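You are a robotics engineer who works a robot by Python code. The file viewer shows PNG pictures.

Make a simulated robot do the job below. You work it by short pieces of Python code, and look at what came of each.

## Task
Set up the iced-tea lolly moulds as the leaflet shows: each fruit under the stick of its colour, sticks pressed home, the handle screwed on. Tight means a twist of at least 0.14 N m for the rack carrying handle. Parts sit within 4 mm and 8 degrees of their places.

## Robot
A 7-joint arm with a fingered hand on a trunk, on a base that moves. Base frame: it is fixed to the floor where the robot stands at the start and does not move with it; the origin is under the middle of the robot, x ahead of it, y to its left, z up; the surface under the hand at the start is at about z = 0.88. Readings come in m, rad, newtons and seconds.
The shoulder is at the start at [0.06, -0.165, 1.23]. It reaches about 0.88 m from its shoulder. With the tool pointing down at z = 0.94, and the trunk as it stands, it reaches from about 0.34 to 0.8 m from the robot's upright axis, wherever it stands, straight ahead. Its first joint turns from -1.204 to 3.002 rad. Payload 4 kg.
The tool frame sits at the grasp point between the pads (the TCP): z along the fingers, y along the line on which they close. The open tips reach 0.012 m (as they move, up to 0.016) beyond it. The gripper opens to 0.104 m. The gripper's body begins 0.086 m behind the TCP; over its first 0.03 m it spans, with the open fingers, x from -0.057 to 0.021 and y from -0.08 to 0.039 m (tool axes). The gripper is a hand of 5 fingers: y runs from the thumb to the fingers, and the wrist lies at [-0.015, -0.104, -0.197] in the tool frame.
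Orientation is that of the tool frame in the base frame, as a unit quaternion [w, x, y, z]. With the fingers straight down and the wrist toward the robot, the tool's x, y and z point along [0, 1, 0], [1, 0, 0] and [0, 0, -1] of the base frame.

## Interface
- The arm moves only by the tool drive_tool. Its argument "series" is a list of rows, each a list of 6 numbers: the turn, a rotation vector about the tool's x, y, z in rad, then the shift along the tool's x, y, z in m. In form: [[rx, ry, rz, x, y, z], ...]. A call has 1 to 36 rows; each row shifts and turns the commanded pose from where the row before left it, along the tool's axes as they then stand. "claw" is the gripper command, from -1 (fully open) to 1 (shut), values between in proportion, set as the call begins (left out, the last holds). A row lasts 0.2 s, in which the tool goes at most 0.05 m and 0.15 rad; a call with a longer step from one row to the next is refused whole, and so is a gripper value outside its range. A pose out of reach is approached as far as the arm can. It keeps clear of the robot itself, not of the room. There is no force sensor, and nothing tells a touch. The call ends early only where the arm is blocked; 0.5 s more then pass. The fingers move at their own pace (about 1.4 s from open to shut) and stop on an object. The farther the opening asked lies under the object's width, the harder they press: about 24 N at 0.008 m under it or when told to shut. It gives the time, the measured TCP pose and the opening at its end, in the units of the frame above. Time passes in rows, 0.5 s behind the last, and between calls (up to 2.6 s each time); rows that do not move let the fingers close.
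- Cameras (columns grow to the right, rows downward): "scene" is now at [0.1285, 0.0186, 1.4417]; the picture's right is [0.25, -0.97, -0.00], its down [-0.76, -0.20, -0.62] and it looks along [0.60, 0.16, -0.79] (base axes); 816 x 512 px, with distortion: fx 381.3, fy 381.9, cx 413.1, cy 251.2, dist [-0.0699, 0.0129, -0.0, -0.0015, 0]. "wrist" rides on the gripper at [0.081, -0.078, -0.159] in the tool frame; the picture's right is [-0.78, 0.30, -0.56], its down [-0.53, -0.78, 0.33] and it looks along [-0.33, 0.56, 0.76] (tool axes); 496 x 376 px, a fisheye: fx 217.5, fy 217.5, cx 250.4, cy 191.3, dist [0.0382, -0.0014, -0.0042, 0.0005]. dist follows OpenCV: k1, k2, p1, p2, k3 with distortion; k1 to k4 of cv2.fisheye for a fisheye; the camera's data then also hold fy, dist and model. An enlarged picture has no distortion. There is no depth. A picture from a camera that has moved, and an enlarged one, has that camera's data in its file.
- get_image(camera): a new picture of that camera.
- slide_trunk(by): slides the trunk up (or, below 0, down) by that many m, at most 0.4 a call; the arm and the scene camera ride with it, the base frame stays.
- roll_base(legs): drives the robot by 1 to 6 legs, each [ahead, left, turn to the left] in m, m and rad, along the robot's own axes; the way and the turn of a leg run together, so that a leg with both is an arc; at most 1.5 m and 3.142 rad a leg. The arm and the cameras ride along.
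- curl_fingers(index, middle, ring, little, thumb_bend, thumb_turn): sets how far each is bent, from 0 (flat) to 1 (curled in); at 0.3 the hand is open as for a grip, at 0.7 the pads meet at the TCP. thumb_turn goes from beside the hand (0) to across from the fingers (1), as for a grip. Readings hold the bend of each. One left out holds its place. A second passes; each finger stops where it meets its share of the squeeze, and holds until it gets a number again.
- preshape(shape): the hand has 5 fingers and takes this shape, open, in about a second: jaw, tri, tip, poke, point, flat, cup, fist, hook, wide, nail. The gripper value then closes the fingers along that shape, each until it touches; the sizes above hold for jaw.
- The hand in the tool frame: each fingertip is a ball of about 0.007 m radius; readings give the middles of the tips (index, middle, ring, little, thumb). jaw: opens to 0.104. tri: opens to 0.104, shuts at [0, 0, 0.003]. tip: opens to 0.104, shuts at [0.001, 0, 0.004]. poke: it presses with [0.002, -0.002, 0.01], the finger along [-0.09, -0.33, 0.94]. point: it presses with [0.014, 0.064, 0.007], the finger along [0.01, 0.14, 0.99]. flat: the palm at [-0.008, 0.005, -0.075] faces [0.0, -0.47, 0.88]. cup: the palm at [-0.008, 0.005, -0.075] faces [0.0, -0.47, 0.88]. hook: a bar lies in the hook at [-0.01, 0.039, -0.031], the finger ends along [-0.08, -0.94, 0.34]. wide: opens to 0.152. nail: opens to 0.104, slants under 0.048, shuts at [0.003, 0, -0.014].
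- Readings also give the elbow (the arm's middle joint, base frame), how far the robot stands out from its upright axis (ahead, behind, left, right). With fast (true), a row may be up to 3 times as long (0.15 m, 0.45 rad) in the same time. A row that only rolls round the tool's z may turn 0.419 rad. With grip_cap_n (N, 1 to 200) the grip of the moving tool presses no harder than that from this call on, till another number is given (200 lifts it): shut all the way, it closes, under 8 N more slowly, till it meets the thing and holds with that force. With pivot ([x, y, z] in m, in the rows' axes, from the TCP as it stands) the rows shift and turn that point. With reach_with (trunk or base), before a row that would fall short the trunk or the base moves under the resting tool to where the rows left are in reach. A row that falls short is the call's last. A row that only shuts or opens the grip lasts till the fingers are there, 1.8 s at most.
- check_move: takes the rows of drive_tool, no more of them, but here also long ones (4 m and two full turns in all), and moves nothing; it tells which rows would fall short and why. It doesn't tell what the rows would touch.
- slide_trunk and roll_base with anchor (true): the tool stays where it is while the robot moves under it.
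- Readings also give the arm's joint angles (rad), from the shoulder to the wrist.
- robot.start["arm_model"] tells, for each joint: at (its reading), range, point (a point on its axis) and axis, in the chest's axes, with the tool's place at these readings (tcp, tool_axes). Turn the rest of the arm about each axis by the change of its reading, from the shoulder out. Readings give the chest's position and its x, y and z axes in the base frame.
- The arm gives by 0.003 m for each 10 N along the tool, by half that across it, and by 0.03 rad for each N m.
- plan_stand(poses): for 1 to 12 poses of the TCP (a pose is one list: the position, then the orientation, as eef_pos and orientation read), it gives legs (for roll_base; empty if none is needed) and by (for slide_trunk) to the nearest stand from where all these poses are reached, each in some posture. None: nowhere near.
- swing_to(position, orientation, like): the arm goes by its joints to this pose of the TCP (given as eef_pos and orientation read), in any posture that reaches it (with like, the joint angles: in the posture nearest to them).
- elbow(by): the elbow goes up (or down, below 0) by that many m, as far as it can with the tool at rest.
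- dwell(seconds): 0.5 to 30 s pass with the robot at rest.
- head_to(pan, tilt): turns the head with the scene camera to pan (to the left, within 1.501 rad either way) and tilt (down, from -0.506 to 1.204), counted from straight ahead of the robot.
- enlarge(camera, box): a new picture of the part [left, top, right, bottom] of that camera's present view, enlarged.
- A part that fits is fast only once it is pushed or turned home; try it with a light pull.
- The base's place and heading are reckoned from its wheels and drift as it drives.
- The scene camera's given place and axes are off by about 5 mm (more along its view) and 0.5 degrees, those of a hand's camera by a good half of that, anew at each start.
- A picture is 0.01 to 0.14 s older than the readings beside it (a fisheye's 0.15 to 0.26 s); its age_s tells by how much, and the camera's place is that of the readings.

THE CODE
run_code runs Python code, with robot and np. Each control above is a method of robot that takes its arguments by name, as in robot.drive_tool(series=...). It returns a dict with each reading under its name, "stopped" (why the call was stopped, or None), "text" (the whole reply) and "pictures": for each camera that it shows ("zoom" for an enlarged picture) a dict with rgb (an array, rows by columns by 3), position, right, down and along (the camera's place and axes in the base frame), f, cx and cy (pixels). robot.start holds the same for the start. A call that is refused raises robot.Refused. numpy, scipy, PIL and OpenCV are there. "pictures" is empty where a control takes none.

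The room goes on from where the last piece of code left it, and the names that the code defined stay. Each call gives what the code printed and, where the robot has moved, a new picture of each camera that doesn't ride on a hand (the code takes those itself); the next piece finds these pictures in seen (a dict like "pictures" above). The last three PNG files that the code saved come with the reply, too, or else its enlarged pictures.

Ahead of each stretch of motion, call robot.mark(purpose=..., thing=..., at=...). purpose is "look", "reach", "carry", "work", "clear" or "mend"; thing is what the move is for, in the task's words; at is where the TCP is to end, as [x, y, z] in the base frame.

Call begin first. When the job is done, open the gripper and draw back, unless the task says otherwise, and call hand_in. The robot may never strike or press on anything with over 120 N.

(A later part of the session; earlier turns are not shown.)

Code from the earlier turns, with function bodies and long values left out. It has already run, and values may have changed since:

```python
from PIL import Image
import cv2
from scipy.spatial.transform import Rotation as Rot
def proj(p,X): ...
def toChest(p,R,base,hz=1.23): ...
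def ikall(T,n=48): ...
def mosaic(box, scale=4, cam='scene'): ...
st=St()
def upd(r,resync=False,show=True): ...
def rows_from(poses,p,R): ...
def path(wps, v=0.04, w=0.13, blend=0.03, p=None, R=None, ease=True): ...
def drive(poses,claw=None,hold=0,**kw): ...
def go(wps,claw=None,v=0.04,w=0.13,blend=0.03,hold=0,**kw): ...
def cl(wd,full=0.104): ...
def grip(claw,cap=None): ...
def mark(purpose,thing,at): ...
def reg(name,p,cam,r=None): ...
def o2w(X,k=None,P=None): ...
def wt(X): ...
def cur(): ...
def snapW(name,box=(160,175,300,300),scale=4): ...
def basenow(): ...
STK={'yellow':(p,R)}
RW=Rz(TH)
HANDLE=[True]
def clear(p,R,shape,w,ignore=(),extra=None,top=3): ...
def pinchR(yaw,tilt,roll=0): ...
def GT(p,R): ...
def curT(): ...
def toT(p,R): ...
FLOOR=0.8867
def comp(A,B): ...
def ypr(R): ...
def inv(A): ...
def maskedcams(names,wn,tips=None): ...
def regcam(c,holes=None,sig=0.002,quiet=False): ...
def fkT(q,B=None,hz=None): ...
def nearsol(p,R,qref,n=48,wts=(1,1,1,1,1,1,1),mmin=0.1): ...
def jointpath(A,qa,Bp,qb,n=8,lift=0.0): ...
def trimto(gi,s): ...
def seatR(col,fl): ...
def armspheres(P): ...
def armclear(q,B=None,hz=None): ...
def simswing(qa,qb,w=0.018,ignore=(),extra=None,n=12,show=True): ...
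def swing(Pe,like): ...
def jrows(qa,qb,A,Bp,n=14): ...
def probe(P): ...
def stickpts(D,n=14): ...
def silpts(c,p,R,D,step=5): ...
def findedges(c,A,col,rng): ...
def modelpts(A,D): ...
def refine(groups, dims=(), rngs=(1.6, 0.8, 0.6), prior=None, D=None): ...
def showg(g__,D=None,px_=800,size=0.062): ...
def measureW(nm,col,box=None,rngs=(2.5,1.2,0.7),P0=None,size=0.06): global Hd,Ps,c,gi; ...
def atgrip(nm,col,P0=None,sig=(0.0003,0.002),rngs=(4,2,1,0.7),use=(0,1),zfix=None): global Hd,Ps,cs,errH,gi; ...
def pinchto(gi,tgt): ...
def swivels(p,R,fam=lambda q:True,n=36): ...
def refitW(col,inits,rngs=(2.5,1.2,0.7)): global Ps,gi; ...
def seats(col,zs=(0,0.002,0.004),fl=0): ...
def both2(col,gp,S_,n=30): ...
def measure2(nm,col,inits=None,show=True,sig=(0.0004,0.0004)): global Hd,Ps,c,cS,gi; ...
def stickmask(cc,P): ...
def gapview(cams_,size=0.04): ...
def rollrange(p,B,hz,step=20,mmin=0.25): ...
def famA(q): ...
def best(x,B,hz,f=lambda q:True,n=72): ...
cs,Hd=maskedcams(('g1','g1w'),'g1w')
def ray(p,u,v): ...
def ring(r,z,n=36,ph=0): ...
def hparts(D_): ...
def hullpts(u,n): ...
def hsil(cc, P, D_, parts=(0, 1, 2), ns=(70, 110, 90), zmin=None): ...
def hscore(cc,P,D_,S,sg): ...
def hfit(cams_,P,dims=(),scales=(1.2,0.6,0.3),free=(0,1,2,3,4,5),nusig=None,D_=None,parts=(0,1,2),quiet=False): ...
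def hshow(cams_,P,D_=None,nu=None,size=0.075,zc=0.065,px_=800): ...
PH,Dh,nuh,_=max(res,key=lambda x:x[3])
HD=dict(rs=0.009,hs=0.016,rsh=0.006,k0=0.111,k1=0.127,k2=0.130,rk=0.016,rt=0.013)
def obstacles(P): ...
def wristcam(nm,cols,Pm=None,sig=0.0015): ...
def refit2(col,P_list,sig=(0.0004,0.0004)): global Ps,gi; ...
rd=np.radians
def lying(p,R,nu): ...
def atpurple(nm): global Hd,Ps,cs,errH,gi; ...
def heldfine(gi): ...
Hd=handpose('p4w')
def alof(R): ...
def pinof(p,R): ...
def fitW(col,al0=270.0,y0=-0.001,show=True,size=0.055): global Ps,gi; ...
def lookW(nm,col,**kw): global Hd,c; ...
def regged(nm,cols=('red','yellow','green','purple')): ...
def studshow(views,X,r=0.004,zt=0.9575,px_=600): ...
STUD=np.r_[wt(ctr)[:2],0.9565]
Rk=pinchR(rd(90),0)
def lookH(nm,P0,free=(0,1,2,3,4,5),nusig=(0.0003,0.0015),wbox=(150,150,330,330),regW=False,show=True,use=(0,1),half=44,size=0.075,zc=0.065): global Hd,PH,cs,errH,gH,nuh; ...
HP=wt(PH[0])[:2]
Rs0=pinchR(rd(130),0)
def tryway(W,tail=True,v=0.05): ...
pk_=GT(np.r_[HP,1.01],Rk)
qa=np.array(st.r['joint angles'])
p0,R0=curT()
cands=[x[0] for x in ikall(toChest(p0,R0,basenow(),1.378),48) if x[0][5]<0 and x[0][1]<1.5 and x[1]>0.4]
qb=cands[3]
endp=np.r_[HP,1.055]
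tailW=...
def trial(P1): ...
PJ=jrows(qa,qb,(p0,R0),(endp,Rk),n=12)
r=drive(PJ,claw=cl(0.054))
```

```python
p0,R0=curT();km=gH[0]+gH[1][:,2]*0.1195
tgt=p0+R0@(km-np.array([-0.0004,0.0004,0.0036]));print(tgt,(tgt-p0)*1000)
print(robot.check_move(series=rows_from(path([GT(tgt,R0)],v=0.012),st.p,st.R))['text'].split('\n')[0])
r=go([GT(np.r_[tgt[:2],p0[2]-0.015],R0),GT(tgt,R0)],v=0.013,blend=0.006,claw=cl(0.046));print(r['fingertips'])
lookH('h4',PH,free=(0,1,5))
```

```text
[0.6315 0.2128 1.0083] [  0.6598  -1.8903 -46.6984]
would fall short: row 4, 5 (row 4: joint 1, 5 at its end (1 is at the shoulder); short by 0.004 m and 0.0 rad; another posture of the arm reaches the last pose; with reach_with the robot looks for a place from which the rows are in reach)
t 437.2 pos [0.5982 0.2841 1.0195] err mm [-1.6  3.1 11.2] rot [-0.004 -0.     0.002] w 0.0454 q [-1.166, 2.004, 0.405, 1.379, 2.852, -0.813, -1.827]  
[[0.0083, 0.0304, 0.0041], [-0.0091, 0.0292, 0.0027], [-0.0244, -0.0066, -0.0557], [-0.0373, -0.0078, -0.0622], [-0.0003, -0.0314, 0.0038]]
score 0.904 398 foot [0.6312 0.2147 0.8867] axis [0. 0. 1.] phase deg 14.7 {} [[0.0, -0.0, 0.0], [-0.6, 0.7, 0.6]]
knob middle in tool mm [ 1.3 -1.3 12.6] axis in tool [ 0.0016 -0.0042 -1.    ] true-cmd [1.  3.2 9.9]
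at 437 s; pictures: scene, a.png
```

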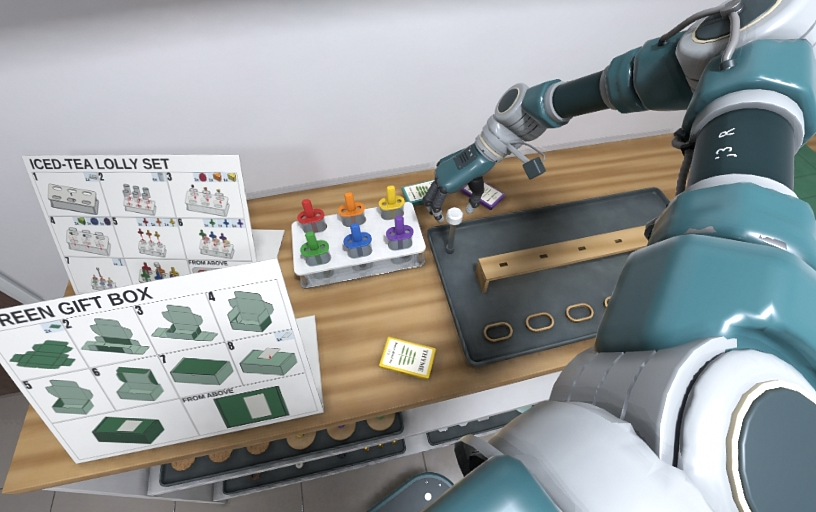

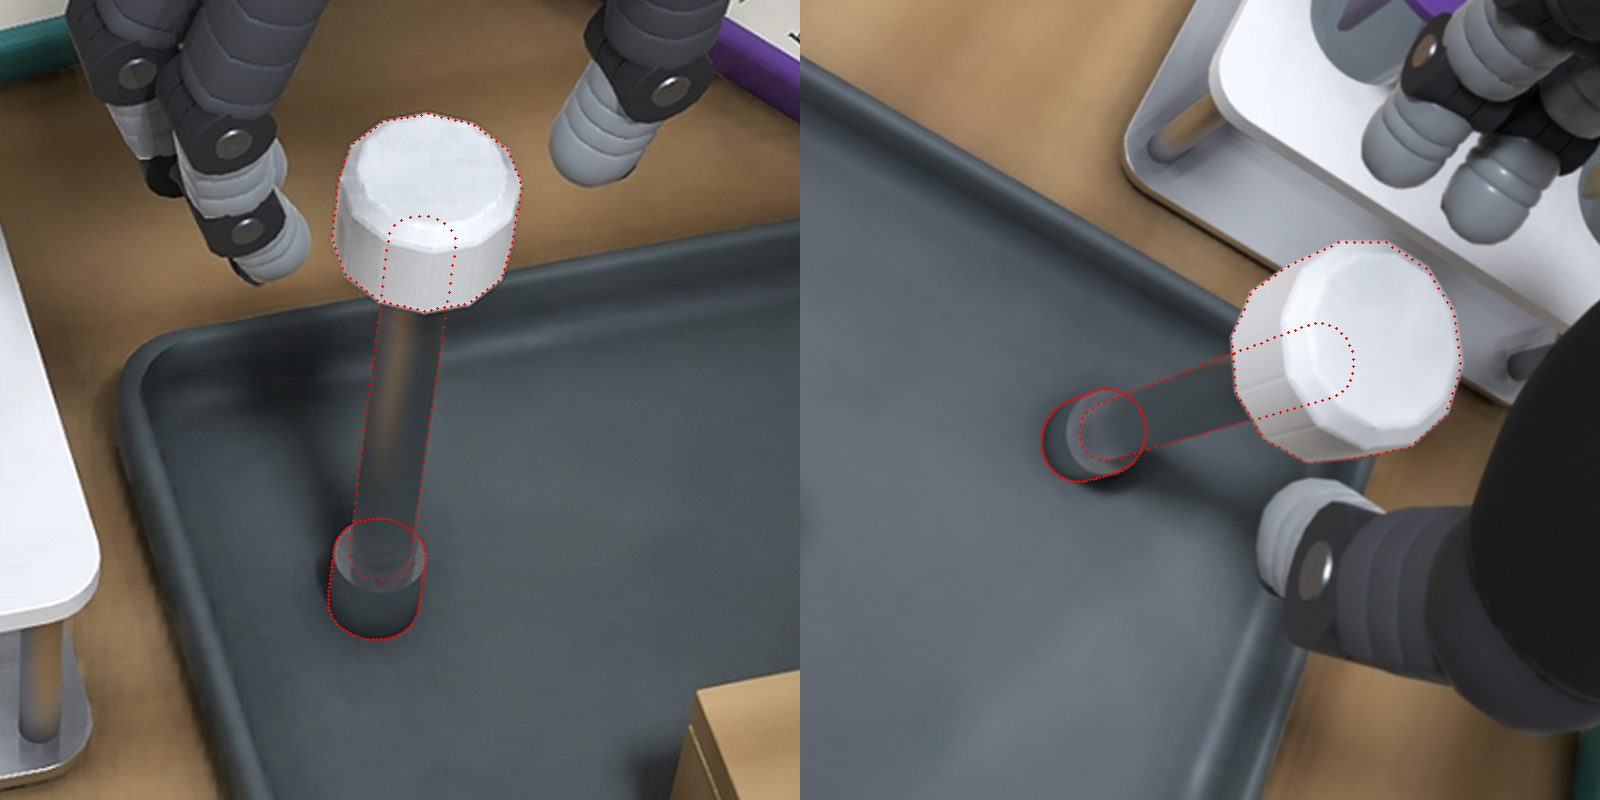

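```python
print(r['text'][:600]);print(r.get('stopped'))
upd(r,resync=True);p0,R0=curT()
Rk2=pinchR(rd(65),0);tg=np.r_[0.6312,0.2145,FLOOR+0.1195+0.0036]
errT=wt(Hd[0]-nuh[-1])-p0;print('true-meas',errT*1000)
for y in (75,65,55):
    Rk2=pinchR(rd(y),0);P=path([GT(tg-errT*0.6+Rk2@[0.0004,-0.0004,0],Rk2)],v=0.006,w=0.1);print(y,len(P),robot.check_move(series=rows_from(P,st.p,st.R))['text'].split('\n')[0][:150])
    print([x[0].round(2).tolist() for x in ikall(toChest(tg,Rk2,basenow(),1.378),36) if x[0][5]<0 and x[0][1]>1.6 and x[0][4]>0])
```

```text
time_s: 437.2
eef_pos: [0.5982, 0.2841, 1.0195]
orientation: [0.0, -0.056, 0.998, -0.002]
width: 0.0454
shape: tri
bend: [0.52, 0.53, 0.95, 0.96, 0.53, 1.0]
fingertips: [[0.0083, 0.0304, 0.0041], [-0.0091, 0.0292, 0.0027], [-0.0244, -0.0066, -0.0557], [-0.0373, -0.0078, -0.0622], [-0.0003, -0.0314, 0.0038]]
joint angles: [-1.166, 2.004, 0.405, 1.379, 2.852, -0.813, -1.827]
elbow: [0.3934, 0.0891, 1.4206]
out of reach, approached as far as the arm can: row 4 (row 4: joint 1, 5 at its end (1 is at the shoulder); short by 0.004 m and 0.0 rad)
joints allow a turn about the tool's z of: [1.396, 0.0
None
t 437.2 pos [0.5982 0.2841 1.0195] err mm [0. 0. 0.] rot [0. 0. 0.] w 0.0454 q [-1.166, 2.004, 0.405, 1.379, 2.852, -0.813, -1.827]  
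true-meas [ 2.1833 -0.0081 -1.2507]
75 4 every row is in reach
[]
65 6 every row is in reach
[[-1.12, 1.86, 0.44, 1.55, 2.61, -0.49, -1.33]]
55 8 every row is in reach
[[-1.01, 1.86, 0.3, 1.63, 2.53, -0.33, -1.1]]
at 437 s; pictures: scene
```

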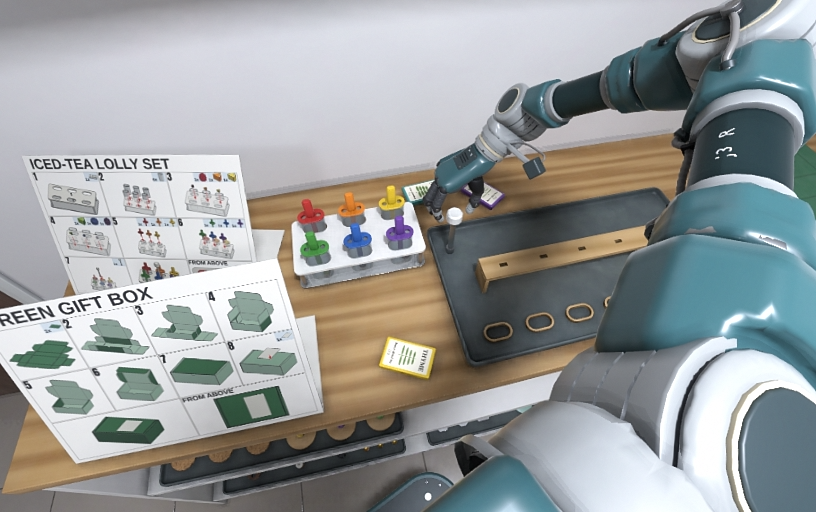

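```python
Rk2=pinchR(rd(60),0);P=path([GT(tg-errT*0.5+Rk2@[0.0004,-0.0004,0]+[0,0,0.001],Rk2)],v=0.006,w=0.1)
t_=robot.check_move(series=rows_from(P,st.p,st.R))['text'].split('\n')[0];print(t_)
if 'every row' in t_:
    r=drive(P);print(r['fingertips'])
    lookH('h5',PH,free=(0,1,5))
```

```text
every row is in reach
t 438.9 pos [0.5992 0.28   1.0093] err mm [ 1.6 -2.4 -2.1] rot [ 0.002 -0.002 -0.001] w 0.0453 q [-0.997, 1.861, 0.29, 1.613, 2.601, -0.394, -1.241]  
[[0.0083, 0.0304, 0.0041], [-0.0091, 0.0292, 0.0027], [-0.0244, -0.0066, -0.0557], [-0.0373, -0.0078, -0.0622], [-0.0003, -0.0314, 0.0038]]
score 0.885 393 foot [0.6315 0.2144 0.8867] axis [0. 0. 1.] phase deg 21.6 {} [[-0.0, -0.0, -0.0], [-1.1, -0.2, 0.4]]
knob middle in tool mm [1.2 2.  3.8] axis in tool [ 0.0025 -0.001  -1.    ] true-cmd [ 2.  -2.3 -1.9]
at 439 s; pictures: scene, a.png
```

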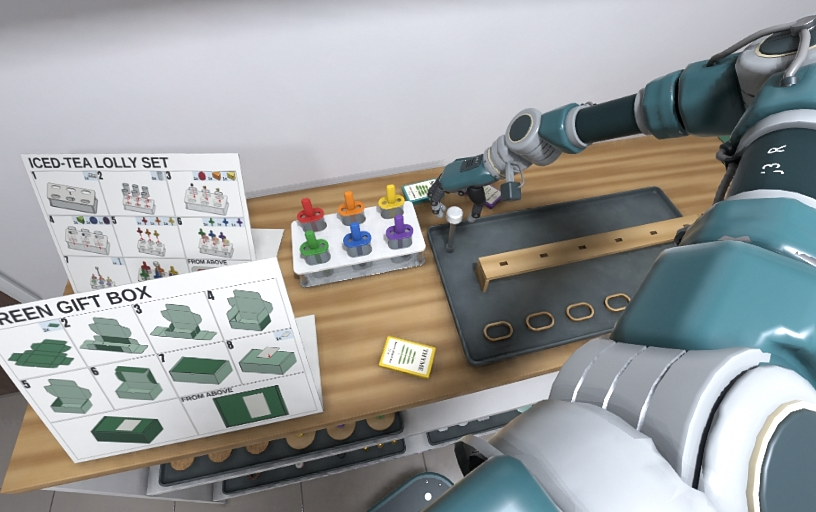

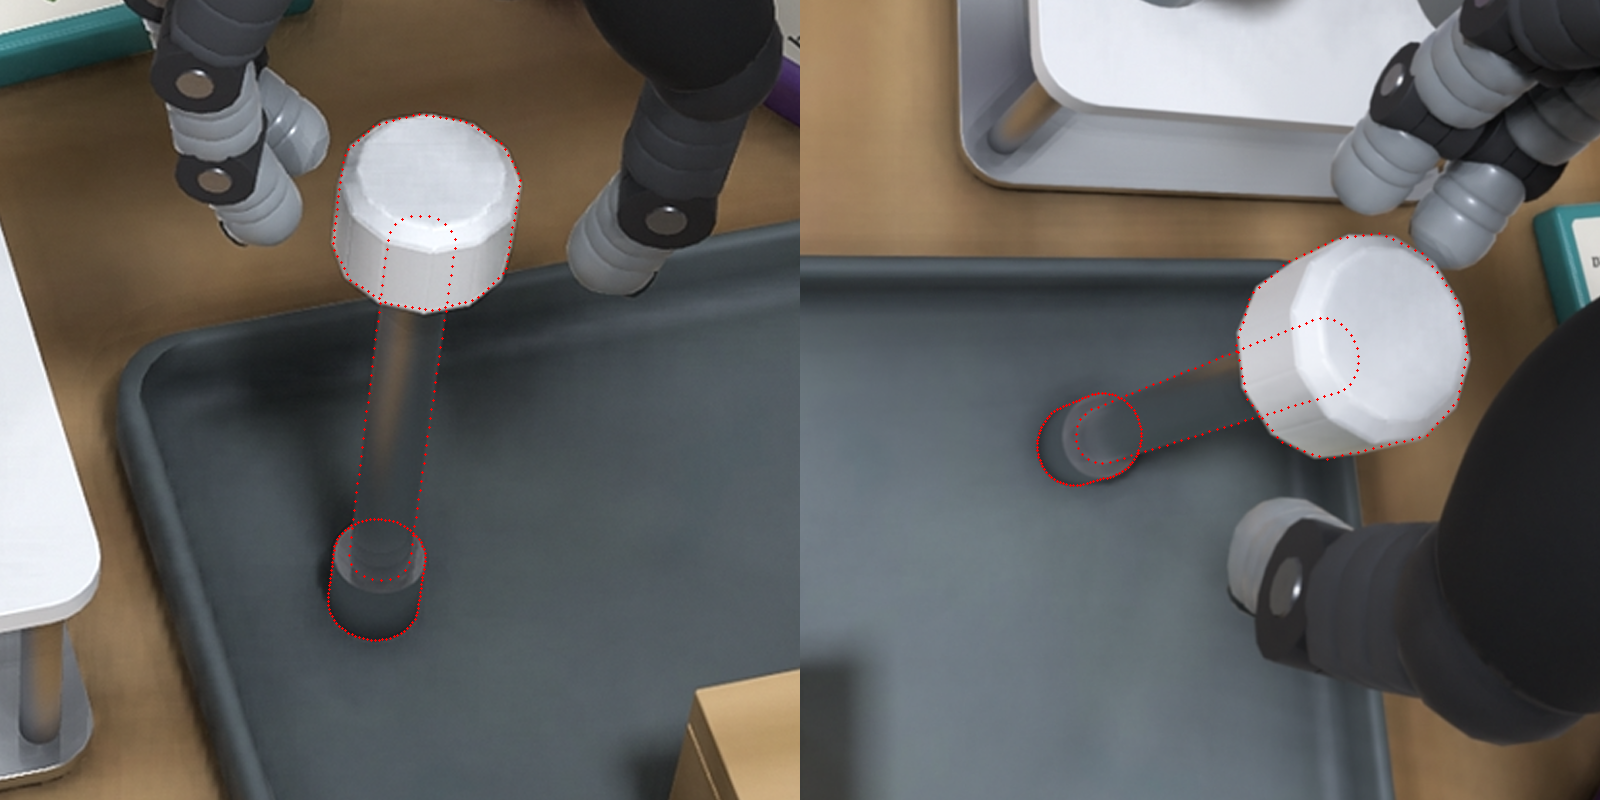

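```python
p0,R0=curT();km=gH[0]+gH[1][:,2]*0.119
r=go([GT(p0+R0@np.array([km[0]+0.0004,km[1],0.0]),R0)],v=0.002)
lookH('h6',PH,free=(0,1,5),show=False)
km=gH[0]+gH[1][:,2]*0.119
if np.linalg.norm(km[:2]-[-0.0004,0])<0.0016:
    r=grip(1,cap=16)
    lookH('h7',PH)
```

```text
t 439.6 pos [0.5982 0.2812 1.0097] err mm [ 1.2 -3.6 -1.7] rot [ 0.002 -0.    -0.001] w 0.0453 q [-0.998, 1.864, 0.291, 1.618, 2.601, -0.389, -1.237]  
score 0.879 394 foot [0.6312 0.2147 0.8867] axis [0. 0. 1.] phase deg 21.7 {} [[-0.0, -0.1, -0.0], [-0.2, 1.7, 0.5]]
knob middle in tool mm [-0.2  1.3  3.3] axis in tool [ 0.0027  0.0007 -1.    ] true-cmd [ 1.1 -3.3 -2.4]
t 440.9 pos [0.5983 0.281  1.0096] err mm [ 1.3 -3.8 -1.8] rot [ 0.002 -0.    -0.001] w 0.0227 q [-1.0, 1.864, 0.291, 1.616, 2.602, -0.389, -1.239]  
bend [0.61, 0.6, 0.96, 0.97, 0.61, 1.0] tips [[0.0096, 0.0183, 0.0042], [-0.0083, 0.0198, 0.0044], [-0.0253, -0.0069, -0.0566], [-0.0361, -0.0078, -0.0633], [0.0003, -0.0211, 0.0041]]
score 0.84 321 foot [0.631  0.2149 0.8867] axis [-0.0037 -0.0122  0.9999] phase deg 21.2 {} [[-0.0, -0.0, -0.1], [-0.1, 0.1, 0.5]]
knob middle in tool mm [-0.8 -1.4  3.2] axis in tool [-0.0002 -0.0117 -0.9999] true-cmd [ 1.3 -1.8 -2.5]
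at 441 s; pictures: scene, a.png
```

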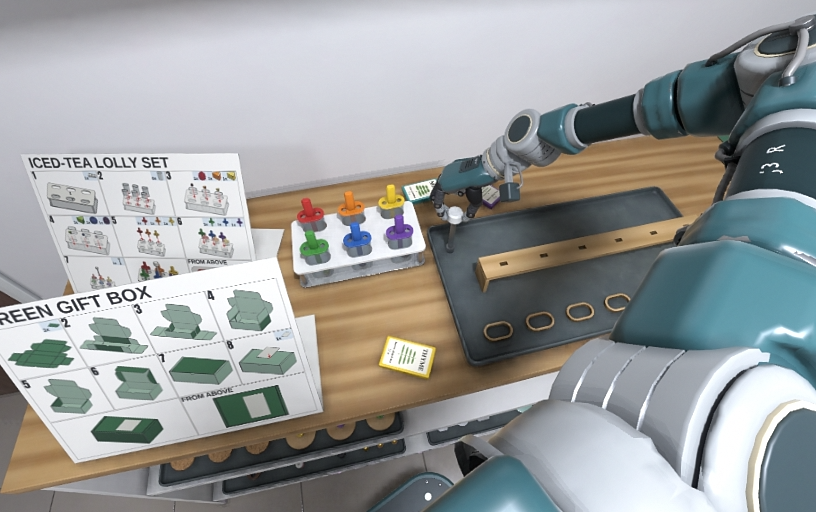

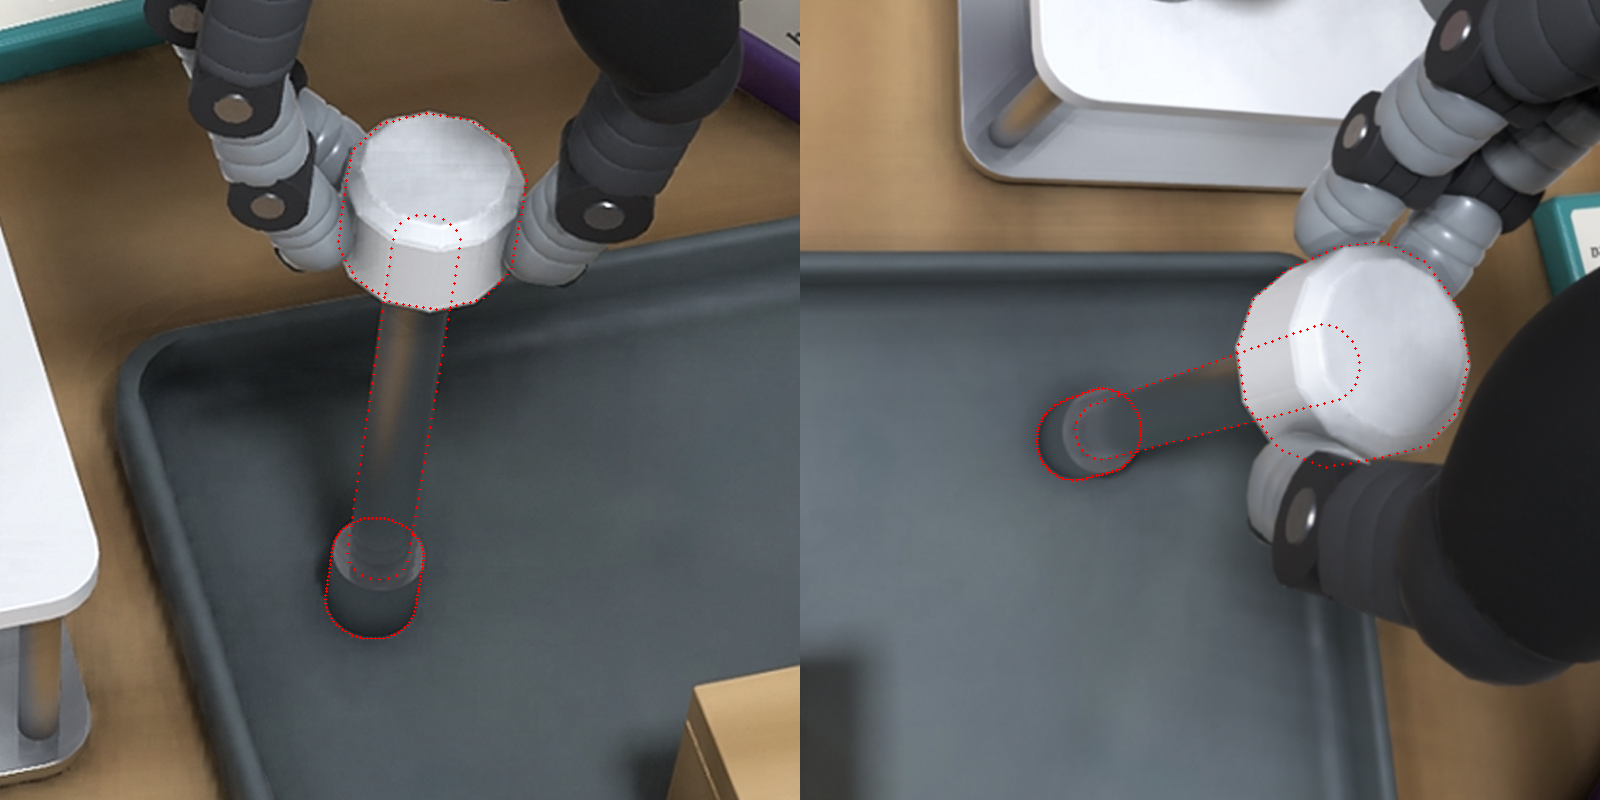

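```python
st.p=st.p+np.array([0.0013,-0.0028,-0.0019]);HANDLE[0]=False
exH=np.array([[*(gH[0]+gH[1][:,2]*z),0.0095 if z<0.02 else 0.0065] for z in (0.008,0.016,0.03,0.045,0.06,0.075,0.09,0.105)])
p0,R0=curT()
def handat(foot,yaw):
    # tool pose (table frame) that holds the handle upright with its foot at foot
    R=pinchR(yaw,0);ax=R@gH[1][:,2];Q=Rot.from_rotvec(np.cross(ax,[0,0,1])).as_matrix();R=Q@R;return np.array(foot)-R@gH[0],R
E1=handat(np.r_[STUD[:2],0.998],rd(128));E2=handat(np.r_[STUD[:2],0.972],rd(128))
good=[]
for dv,y in (((-0.015,-0.015),35),((-0.03,-0.02),45),((-0.025,-0.035),55),((-0.01,0.0),20),((-0.04,-0.03),60),((-0.03,-0.02),30)):
    W=[GT(p0+[0,0,0.035],R0),GT(p0+[*dv,0.105],pinchR(rd(y),0)),GT([0.668,0.255,1.125],pinchR(rd(75),0)),GT([0.677,0.34,1.125],pinchR(rd(102),0)),GT(*E1)]
    P=path(W,v=0.035,w=0.12,blend=0.015);P=P+path([GT(*E2)],v=0.012,p=P[-1][0],R=P[-1][1])
    t_=robot.check_move(series=rows_from(P,st.p,st.R))['text'].split('\n')[0][:120]
    print(dv,y,len(P),t_,sorted(clear(*toT(*x),'tri',0.026,extra=exH,top=1)[0] for x in P[1:])[:2])
    if 'every row' in t_: good.append(P)
```

```text
(-0.015, -0.015) 35 24 would fall short: row 18, 19, 20, 22, 23 (row 18: joint 1, 5 at its end (1 is at the shoulder); short by 0.016 m and 0.1 [(13.9, 'blue stick', 'held'), (14.1, 'blue stick', 'held')]
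(-0.03, -0.02) 45 21 would fall short: row 15, 16, 17, 19, 20 (row 15: joint 1, 5 at its end (1 is at the shoulder); short by 0.02 m and 0.12 [(13.9, 'blue stick', 'held'), (14.1, 'blue stick', 'held')]
(-0.025, -0.035) 55 19 would fall short: row 13, 14, 15, 17, 18 (row 13: joint 1, 5 at its end (1 is at the shoulder); short by 0.019 m and 0.1 [(13.9, 'blue stick', 'held'), (14.1, 'blue stick', 'held')]
(-0.01, 0.0) 20 28 would fall short: row 22, 23, 24, 26, 27 (row 22: joint 1, 5 at its end (1 is at the shoulder); short by 0.019 m and 0.1 [(13.9, 'blue stick', 'held'), (14.1, 'blue stick', 'held')]
(-0.04, -0.03) 60 20 would fall short: row 14, 15, 16, 18, 19 (row 14: joint 1, 5 at its end (1 is at the shoulder); short by 0.02 m and 0.12 [(13.9, 'blue stick', 'held'), (14.1, 'blue stick', 'held')]
(-0.03, -0.02) 30 25 would fall short: row 19, 20, 21, 23, 24 (row 19: joint 1, 5 at its end (1 is at the shoulder); short by 0.016 m and 0.1 [(13.9, 'blue stick', 'held'), (14.1, 'blue stick', 'held')]
at 441 s; pictures: scene
```

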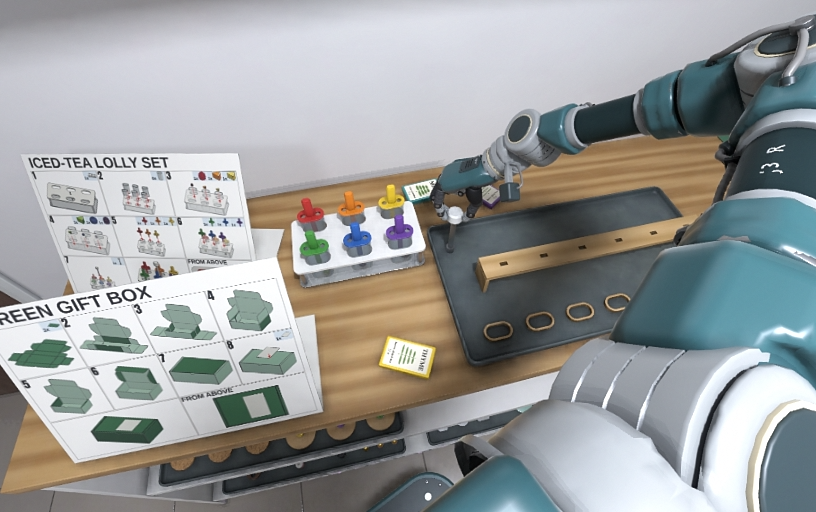

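```python
for zl,ze in ((1.13,1.17),(1.16,1.18),(1.19,1.19)):
  A=(np.r_[p0[:2],zl],R0);Eh=handat(np.r_[STUD[:2],ze-0.122],rd(128))
  qas=[x[0] for x in ikall(toChest(*A,basenow(),1.378),48) if x[0][5]<0 and x[0][1]>1.57 and x[0][4]>0];print(zl,[x.round(2).tolist() for x in qas][::2])
  qa=min(qas,key=lambda x:np.abs(x-st.r['joint angles']).sum())
  for qb in [x[0] for x in ikall(toChest(*Eh,basenow(),1.378),24) if x[0][5]<0 and x[0][1]<1.5 and x[0][2]<0 and x[1]>0.3]:
    tr=[fkT(qa+(qb-qa)*t) for t in np.linspace(0,1,31)];Pz=np.array([x[0] for x in tr]);u_=(Eh[0]-A[0])/np.linalg.norm(Eh[0]-A[0]);s_=np.clip((Pz-A[0])@u_,0,np.linalg.norm(Eh[0]-A[0]));dev=np.linalg.norm(Pz-A[0]-s_[:,None]*u_,axis=1).max()
    print('   ',qb.round(2),'dev',dev.round(3),'mid',Pz[12].round(3),ypr(tr[12][1]),'zmin',Pz[:,2].min().round(3),min(clear(x[0],x[1],'tri',0.026,extra=exH,top=1)[0] for x in tr))
```

```text
1.13 [[-0.43, 2.05, -0.17, 1.71, 2.8, -0.51, -1.23], [-0.37, 1.86, -0.04, 1.71, 2.36, -0.62, -0.91], [-0.46, 1.67, 0.22, 1.71, 2.05, -0.79, -0.73]]
    [ 1.74  0.74 -1.95  1.04  2.46 -1.46 -1.7 ] dev 0.106 mid [0.61  0.199 1.054] (68, 11, -13) zmin 1.04 (-12.9, 'blue stick', 'held')
    [ 1.57  0.76 -1.61  1.04  2.23 -1.56 -1.61] dev 0.084 mid [0.62  0.187 1.071] (69, 8, -11) zmin 1.057 (-10.8, 'mould FR', 'held')
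    [ 1.4   0.75 -1.26  1.04  2.   -1.67 -1.54] dev 0.069 mid [0.628 0.18  1.085] (70, 5, -9) zmin 1.07 (-20.8, 'mould FR', 'held')
1.16 [[-0.32, 2.05, -0.19, 1.72, 2.71, -0.58, -1.13], [-0.26, 1.86, -0.07, 1.72, 2.32, -0.7, -0.85], [-0.28, 1.67, 0.13, 1.72, 2.04, -0.87, -0.68]]
    [ 1.76  0.74 -1.95  1.04  2.46 -1.48 -1.69] dev 0.108 mid [0.613 0.188 1.08 ] (68, 11, -15) zmin 1.061 (-14.3, 'blue stick', 'held')
    [ 1.59  0.76 -1.61  1.04  2.23 -1.57 -1.6 ] dev 0.088 mid [0.621 0.178 1.098] (69, 8, -13) zmin 1.077 (-11.9, 'mould FR', 'held')
    [ 1.42  0.75 -1.26  1.04  2.01 -1.69 -1.53] dev 0.074 mid [0.628 0.175 1.112] (71, 5, -11) zmin 1.091 (-12.3, 'purple stick', 'held')
1.19 [[-0.27, 2.15, -0.24, 1.73, 2.85, -0.61, -1.2], [-0.19, 1.96, -0.14, 1.73, 2.45, -0.71, -0.9], [-0.15, 1.77, -0.01, 1.73, 2.15, -0.86, -0.71]]
    [ 1.77  0.74 -1.95  1.04  2.46 -1.49 -1.68] dev 0.113 mid [0.616 0.192 1.099] (69, 11, -15) zmin 1.079 (-14.6, 'blue stick', 'held')
    [ 1.6   0.76 -1.61  1.04  2.23 -1.59 -1.59] dev 0.096 mid [0.624 0.181 1.117] (70, 8, -13) zmin 1.095 (-6.8, 'purple stick', 'held')
    [ 1.43  0.75 -1.26  1.04  2.01 -1.7  -1.52] dev 0.083 mid [0.63  0.176 1.131] (71, 5, -11) zmin 1.107 (-8.8, 'purple stick', 'held')
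at 441 s; pictures: none, as the robot has not moved
```

```python
mark('carry','rack carrying handle',GT(*handat(np.r_[STUD[:2],0.9565],rd(128)))[0])
P=path([GT(np.r_[p0[:2],1.14],R0)],v=0.03);t_=robot.check_move(series=rows_from(P,st.p,st.R))['text'].split('\n')[0];print(t_)
if 'every row' in t_:
    r=drive(P)
    lookH('h8',comp(cur(),gH))
    qa=np.array(st.r['joint angles']);A=curT()
    for pos,y in (((0.66,0.225,1.14),62),((0.672,0.25,1.14),70),((0.675,0.27,1.145),80)):
      Eh=(np.array(pos),pinchR(rd(y),0))
      for qb in [x[0] for x in ikall(toChest(*Eh,basenow(),1.378),24) if x[0][5]<0 and x[0][1]<1.4 and x[0][2]<0.2 and x[1]>0.45]:
        tr=[fkT(qa+(qb-qa)*t) for t in np.linspace(0,1,21)];Pz=np.array([x[0] for x in tr])
        print(pos,qb.round(2),'mid',Pz[10].round(3),ypr(tr[10][1]),'zmin',Pz[:,2].min().round(3),min(clear(x[0],x[1],'tri',0.026,extra=exH,top=1)[0] for x in tr))
```

```text
every row is in reach
t 442.6 pos [0.5969 0.2816 1.1402] err mm [-1.4 -0.4  0.2] rot [ 0.002 -0.    -0.001] w 0.0232 q [-0.278, 1.908, -0.136, 1.747, 2.409, -0.611, -0.923]  
score 0.923 333 foot [0.6274 0.2152 1.0202] axis [ 0.0103 -0.0088  0.9999] phase deg 25.6 {} [[-0.0, -0.0, -0.1], [0.5, 0.5, 0.8]]
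knob middle in tool mm [ 0.2 -0.4  1.3] axis in tool [-0.0102 -0.0022 -0.9999] true-cmd [-1.1  0.4  0.4]
(0.66, 0.225, 1.14) [ 0.53  1.34 -0.46  1.6   1.75 -1.13 -0.65] mid [0.633 0.189 1.143] (59, 0, -2) zmin 1.137 (78.9, 'purple stick', 'held')
(0.66, 0.225, 1.14) [ 0.37  1.16 -0.12  1.6   1.57 -1.32 -0.64] mid [0.633 0.2   1.146] (63, 0, -2) zmin 1.139 (78.9, 'purple stick', 'held')
(0.66, 0.225, 1.14) [ 0.36  0.98  0.08  1.6   1.39 -1.51 -0.65] mid [0.633 0.205 1.149] (65, -1, -3) zmin 1.139 (78.9, 'purple stick', 'held')
(0.672, 0.25, 1.14) [ 1.47  1.35 -1.57  1.51  2.03 -1.   -0.86] mid [0.629 0.173 1.122] (56, 4, -5) zmin 1.115 (56.9, 'purple stick', 'held')
(0.672, 0.25, 1.14) [ 0.83  1.28 -0.75  1.51  1.81 -1.18 -0.79] mid [0.636 0.183 1.137] (60, 1, -3) zmin 1.13 (63.7, 'purple stick', 'held')
(0.672, 0.25, 1.14) [ 0.58  1.13 -0.32  1.51  1.62 -1.36 -0.76] mid [0.638 0.193 1.141] (64, 0, -3) zmin 1.135 (63.7, 'purple stick', 'held')
(0.672, 0.25, 1.14) [ 0.51  0.96 -0.07  1.51  1.43 -1.54 -0.77] mid [0.639 0.199 1.145] (66, -1, -3) zmin 1.137 (63.7, 'purple stick', 'held')
(0.675, 0.27, 1.145) [ 1.49  1.27 -1.57  1.43  2.1  -1.1  -1.02] mid [0.629 0.18  1.116] (60, 5, -6) zmin 1.11 (41.3, 'purple stick', 'held')
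(0.675, 0.27, 1.145) [ 0.99  1.22 -0.9   1.43  1.88 -1.26 -0.95] mid [0.636 0.183 1.131] (63, 2, -4) zmin 1.126 (51.7, 'purple stick', 'held')
(0.675, 0.27, 1.145) [ 0.73  1.09 -0.46  1.43  1.68 -1.43 -0.91] mid [0.639 0.19  1.138] (66, 0, -3) zmin 1.132 (51.7, 'purple stick', 'held')
at 443 s; pictures: scene, a.png
```

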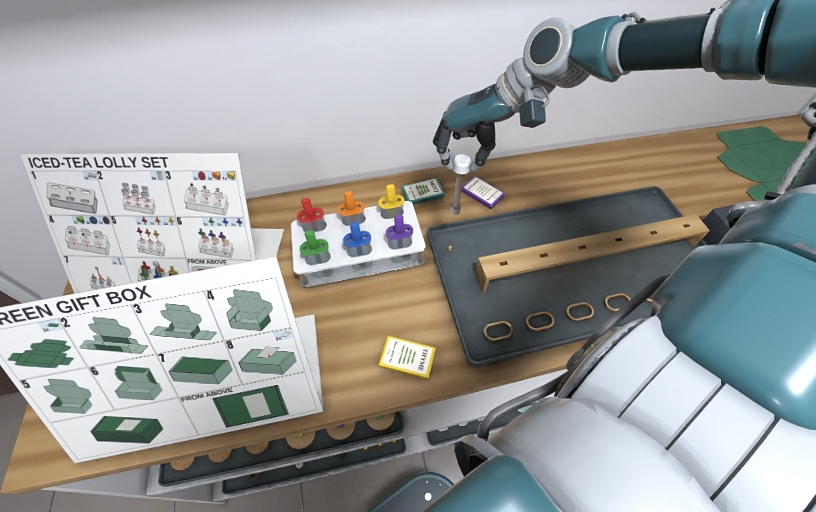

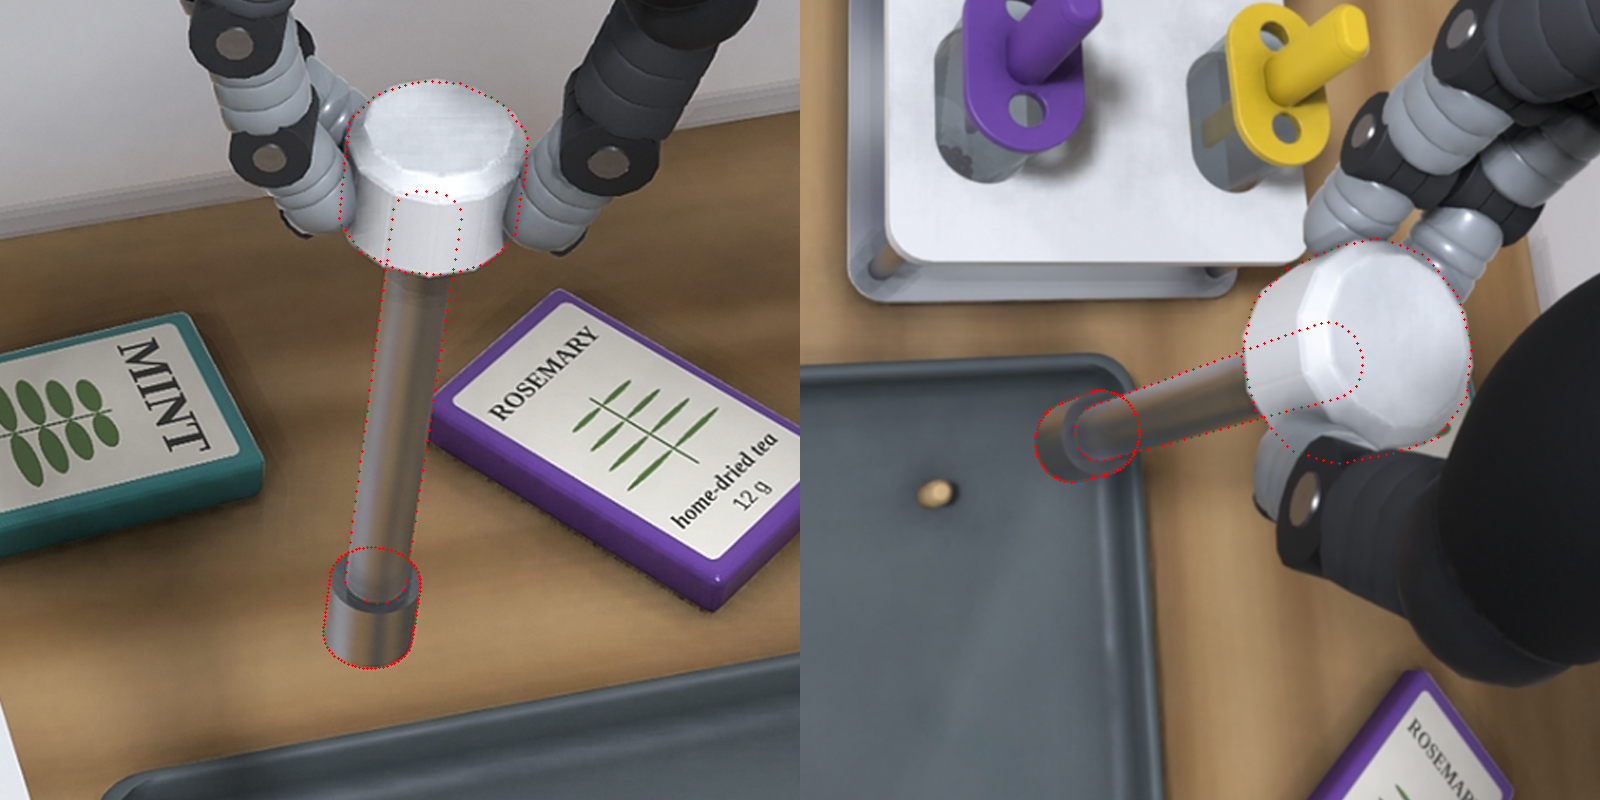

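```python
T=GT(np.array([0.672,0.25,1.14]),pinchR(rd(70),0));qx=Rot.from_matrix(T[1]).as_quat()
r=robot.swing_to(position=[float(x) for x in T[0]],orientation=[float(qx[3]),*map(float,qx[:3])],like=[0.58,1.13,-0.32,1.51,1.62,-1.36,-0.76])
st.p,st.R=T;upd(r);print(r['text'].split('\n')[-8:])
lookH('h9',comp(cur(),gH))
```

```text
t 445.1 pos [0.6364 0.3216 1.1397] err mm [ 0.5 -0.9 -0.3] rot [ 0.002 -0.002  0.   ] w 0.0225 q [0.555, 1.133, -0.297, 1.531, 1.607, -1.356, -0.749]  
['joint angles: [0.555, 1.133, -0.297, 1.531, 1.607, -1.356, -0.749]', 'elbow: [0.3476, 0.067, 1.2639]', 'trunk travel left (down, up): [-0.873, 0.037]', 'robot x, y, heading: [-0.0022, 0.4114, 0.48]', 'stands out: [0.589, 0.24, 0.24, 0.543]', 'chest position: [-0.001, 0.4081, 1.3798]', 'chest axes: [[0.8853, 0.4651, -0.0019], [-0.4651, 0.8853, 0.0041], [0.0036, -0.0027, 1.0]]', 'head pan, tilt: [-0.602, 0.949]']
score 0.942 335 foot [0.6724 0.2514 1.0193] axis [ 0.0089 -0.0124  0.9999] phase deg 11.1 {} [[-0.0, -0.1, -0.1], [0.5, 0.2, 0.0]]
knob middle in tool mm [-0.3  0.   2.3] axis in tool [-0.0137 -0.0077 -0.9999] true-cmd [1.2 0.  0.6]
at 445 s; pictures: scene, a.png
```

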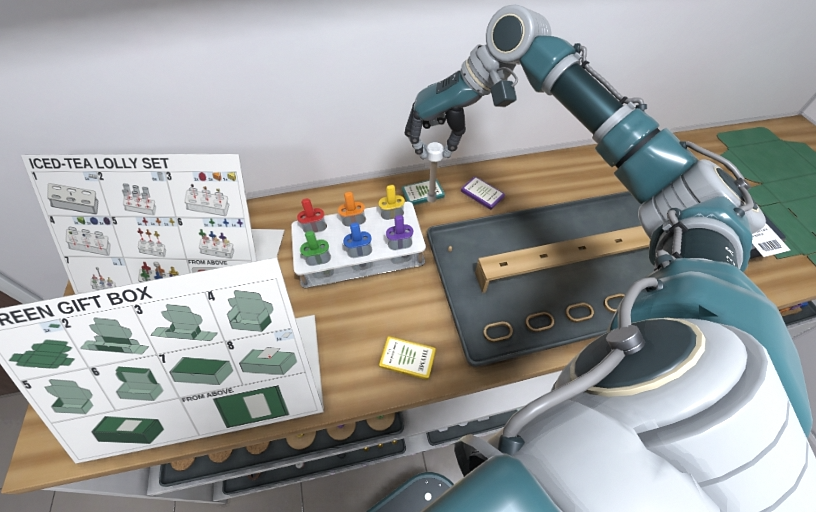

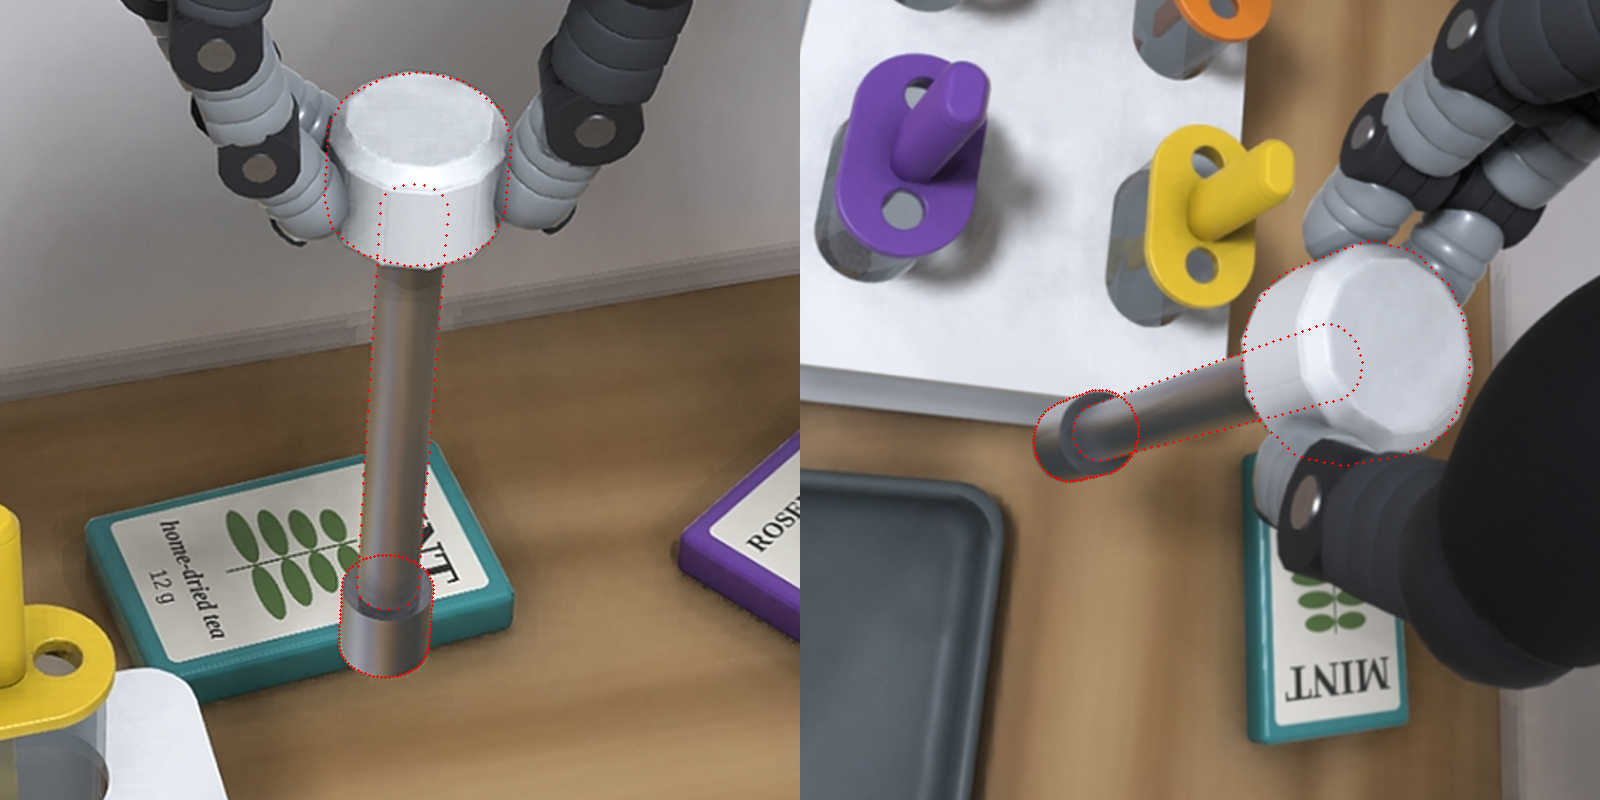

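```python
E1=handat(np.r_[STUD[:2],1.003],rd(130));E2=handat(np.r_[STUD[:2],0.972],rd(130))
W=[GT([0.677,0.33,1.135],pinchR(rd(102),0)),GT(*E1)]
P=path(W,v=0.035,w=0.12,blend=0.015);P=P+path([GT(*E2)],v=0.011,p=P[-1][0],R=P[-1][1]);rows=rows_from(P,st.p,st.R)
t_=robot.check_move(series=rows+[[0,0,0.35,0,0,0]]*11)['text'].split('\n')[0];print(len(P),t_,sorted(clear(*toT(*x),'tri',0.026,extra=exH,top=1)[0] for x in P)[:2])
def allmask(cc,skip=()):
    m=np.zeros(cc['rgb'].shape[:2],'uint8')
    for k in STK:
        if k not in skip and ((STK[k][0]-cc['position'])@cc['along'])>0.06: m|=stickmask(cc,STK[k])
    return m
def hmask(cc,P):
    m=np.zeros(cc['rgb'].shape[:2],'uint8')
    for q_ in hparts(HD): cv2.fillConvexPoly(m,np.round(cv2.convexHull(proj(cc,q_@P[1].T+P[0]).astype(np.float32))).astype(np.int32),1)
    return m
def lookS(nm,P0=None,free=(0,1,2,3,4,5),use=(0,1),size=0.075,zc=0.055,wbox=(120,120,340,330)):
    # handle over the stud: both cameras registered on the rack's holes
    global cs,Hd,PH,gH,errH,nuh
    reg(nm,mosaic([290,130,420,280],6),'scene');snapW(nm+'w',wbox,4);cs,Hd=maskedcams((nm,nm+'w'),nm+'w');P0=P0 or comp(Hd,gH);w0=cs[1]['position'].copy();out=[]
    for cc in cs:
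        m0=cc['mask'];cc['mask']=m0|allmask(cc)|cv2.dilate(hmask(cc,P0),np.ones((15,15),'uint8'));cc=regcam(cc,sig=0.002);cc.pop('occ',None)
        X=P0[0];front=[k for k in STK if np.linalg.norm((STK[k][0]-cc['position'])[:2])<np.linalg.norm((X-cc['position'])[:2])]
        cc['mask']=m0|allmask(cc,skip=[k for k in STK if k not in front]);out.append(cc)
    cs=out;Hd=(Hd[0]+cs[1]['position']-w0,Hd[1])
    PH,_,nuh,sc=hfit([cs[i] for i in use],P0,free=free,scales=(1.5,0.8,0.4,0.25));gH=comp(inv(Hd),PH);errH=wt(Hd[0])-curT()[0]
    d=wt(PH[0])-STUD;ax=RW.T@PH[1][:,2]
    print('foot minus stud top mm',(d*1000).round(1),'lean mm/100',(ax[:2]*100).round(2),'| knob middle in tool',((gH[0]+gH[1][:,2]*0.119)*1000).round(1),'axis in tool',gH[1][:2,2].round(4),'true-cmd',(errH*1000).round(1))
    Image.fromarray(hshow(cs,PH,HD,size=size,zc=zc)).save('a.png');return d,ax
if 'every row' in t_:
    r=drive(P);print(wt(o2w(r['elbow'])))
    d,ax=lookS('s1')
```

```text
14 every row is in reach [(12.5, 'orange stick', 'held'), (12.7, 'orange stick', 'held')]
t 448.2 pos [0.6219 0.4827 1.0937] err mm [-0.9  0.4  0.4] rot [0.001 0.002 0.002] w 0.0225 q [1.023, 0.597, -0.651, 1.018, 1.525, -1.834, -1.614]  
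[0.4617 0.2005 1.2424]
cam shift mm [-0.  -0.1  0.2] pts 210 score 0.84
cam shift mm [1.4 0.7 2.8] pts 101 score 0.76
score 0.82 277 foot [0.6773 0.4114 0.9723] axis [0.0015 0.0099 0.9999] phase deg 16.8 {} 
foot minus stud top mm [ 0.5  0.9 15.8] lean mm/100 [0.15 0.99] | knob middle in tool [-0.5  0.4  4.4] axis in tool [-0.0199  0.0008] true-cmd [0.7 1.6 2.3]
at 448 s; pictures: scene, a.png
```

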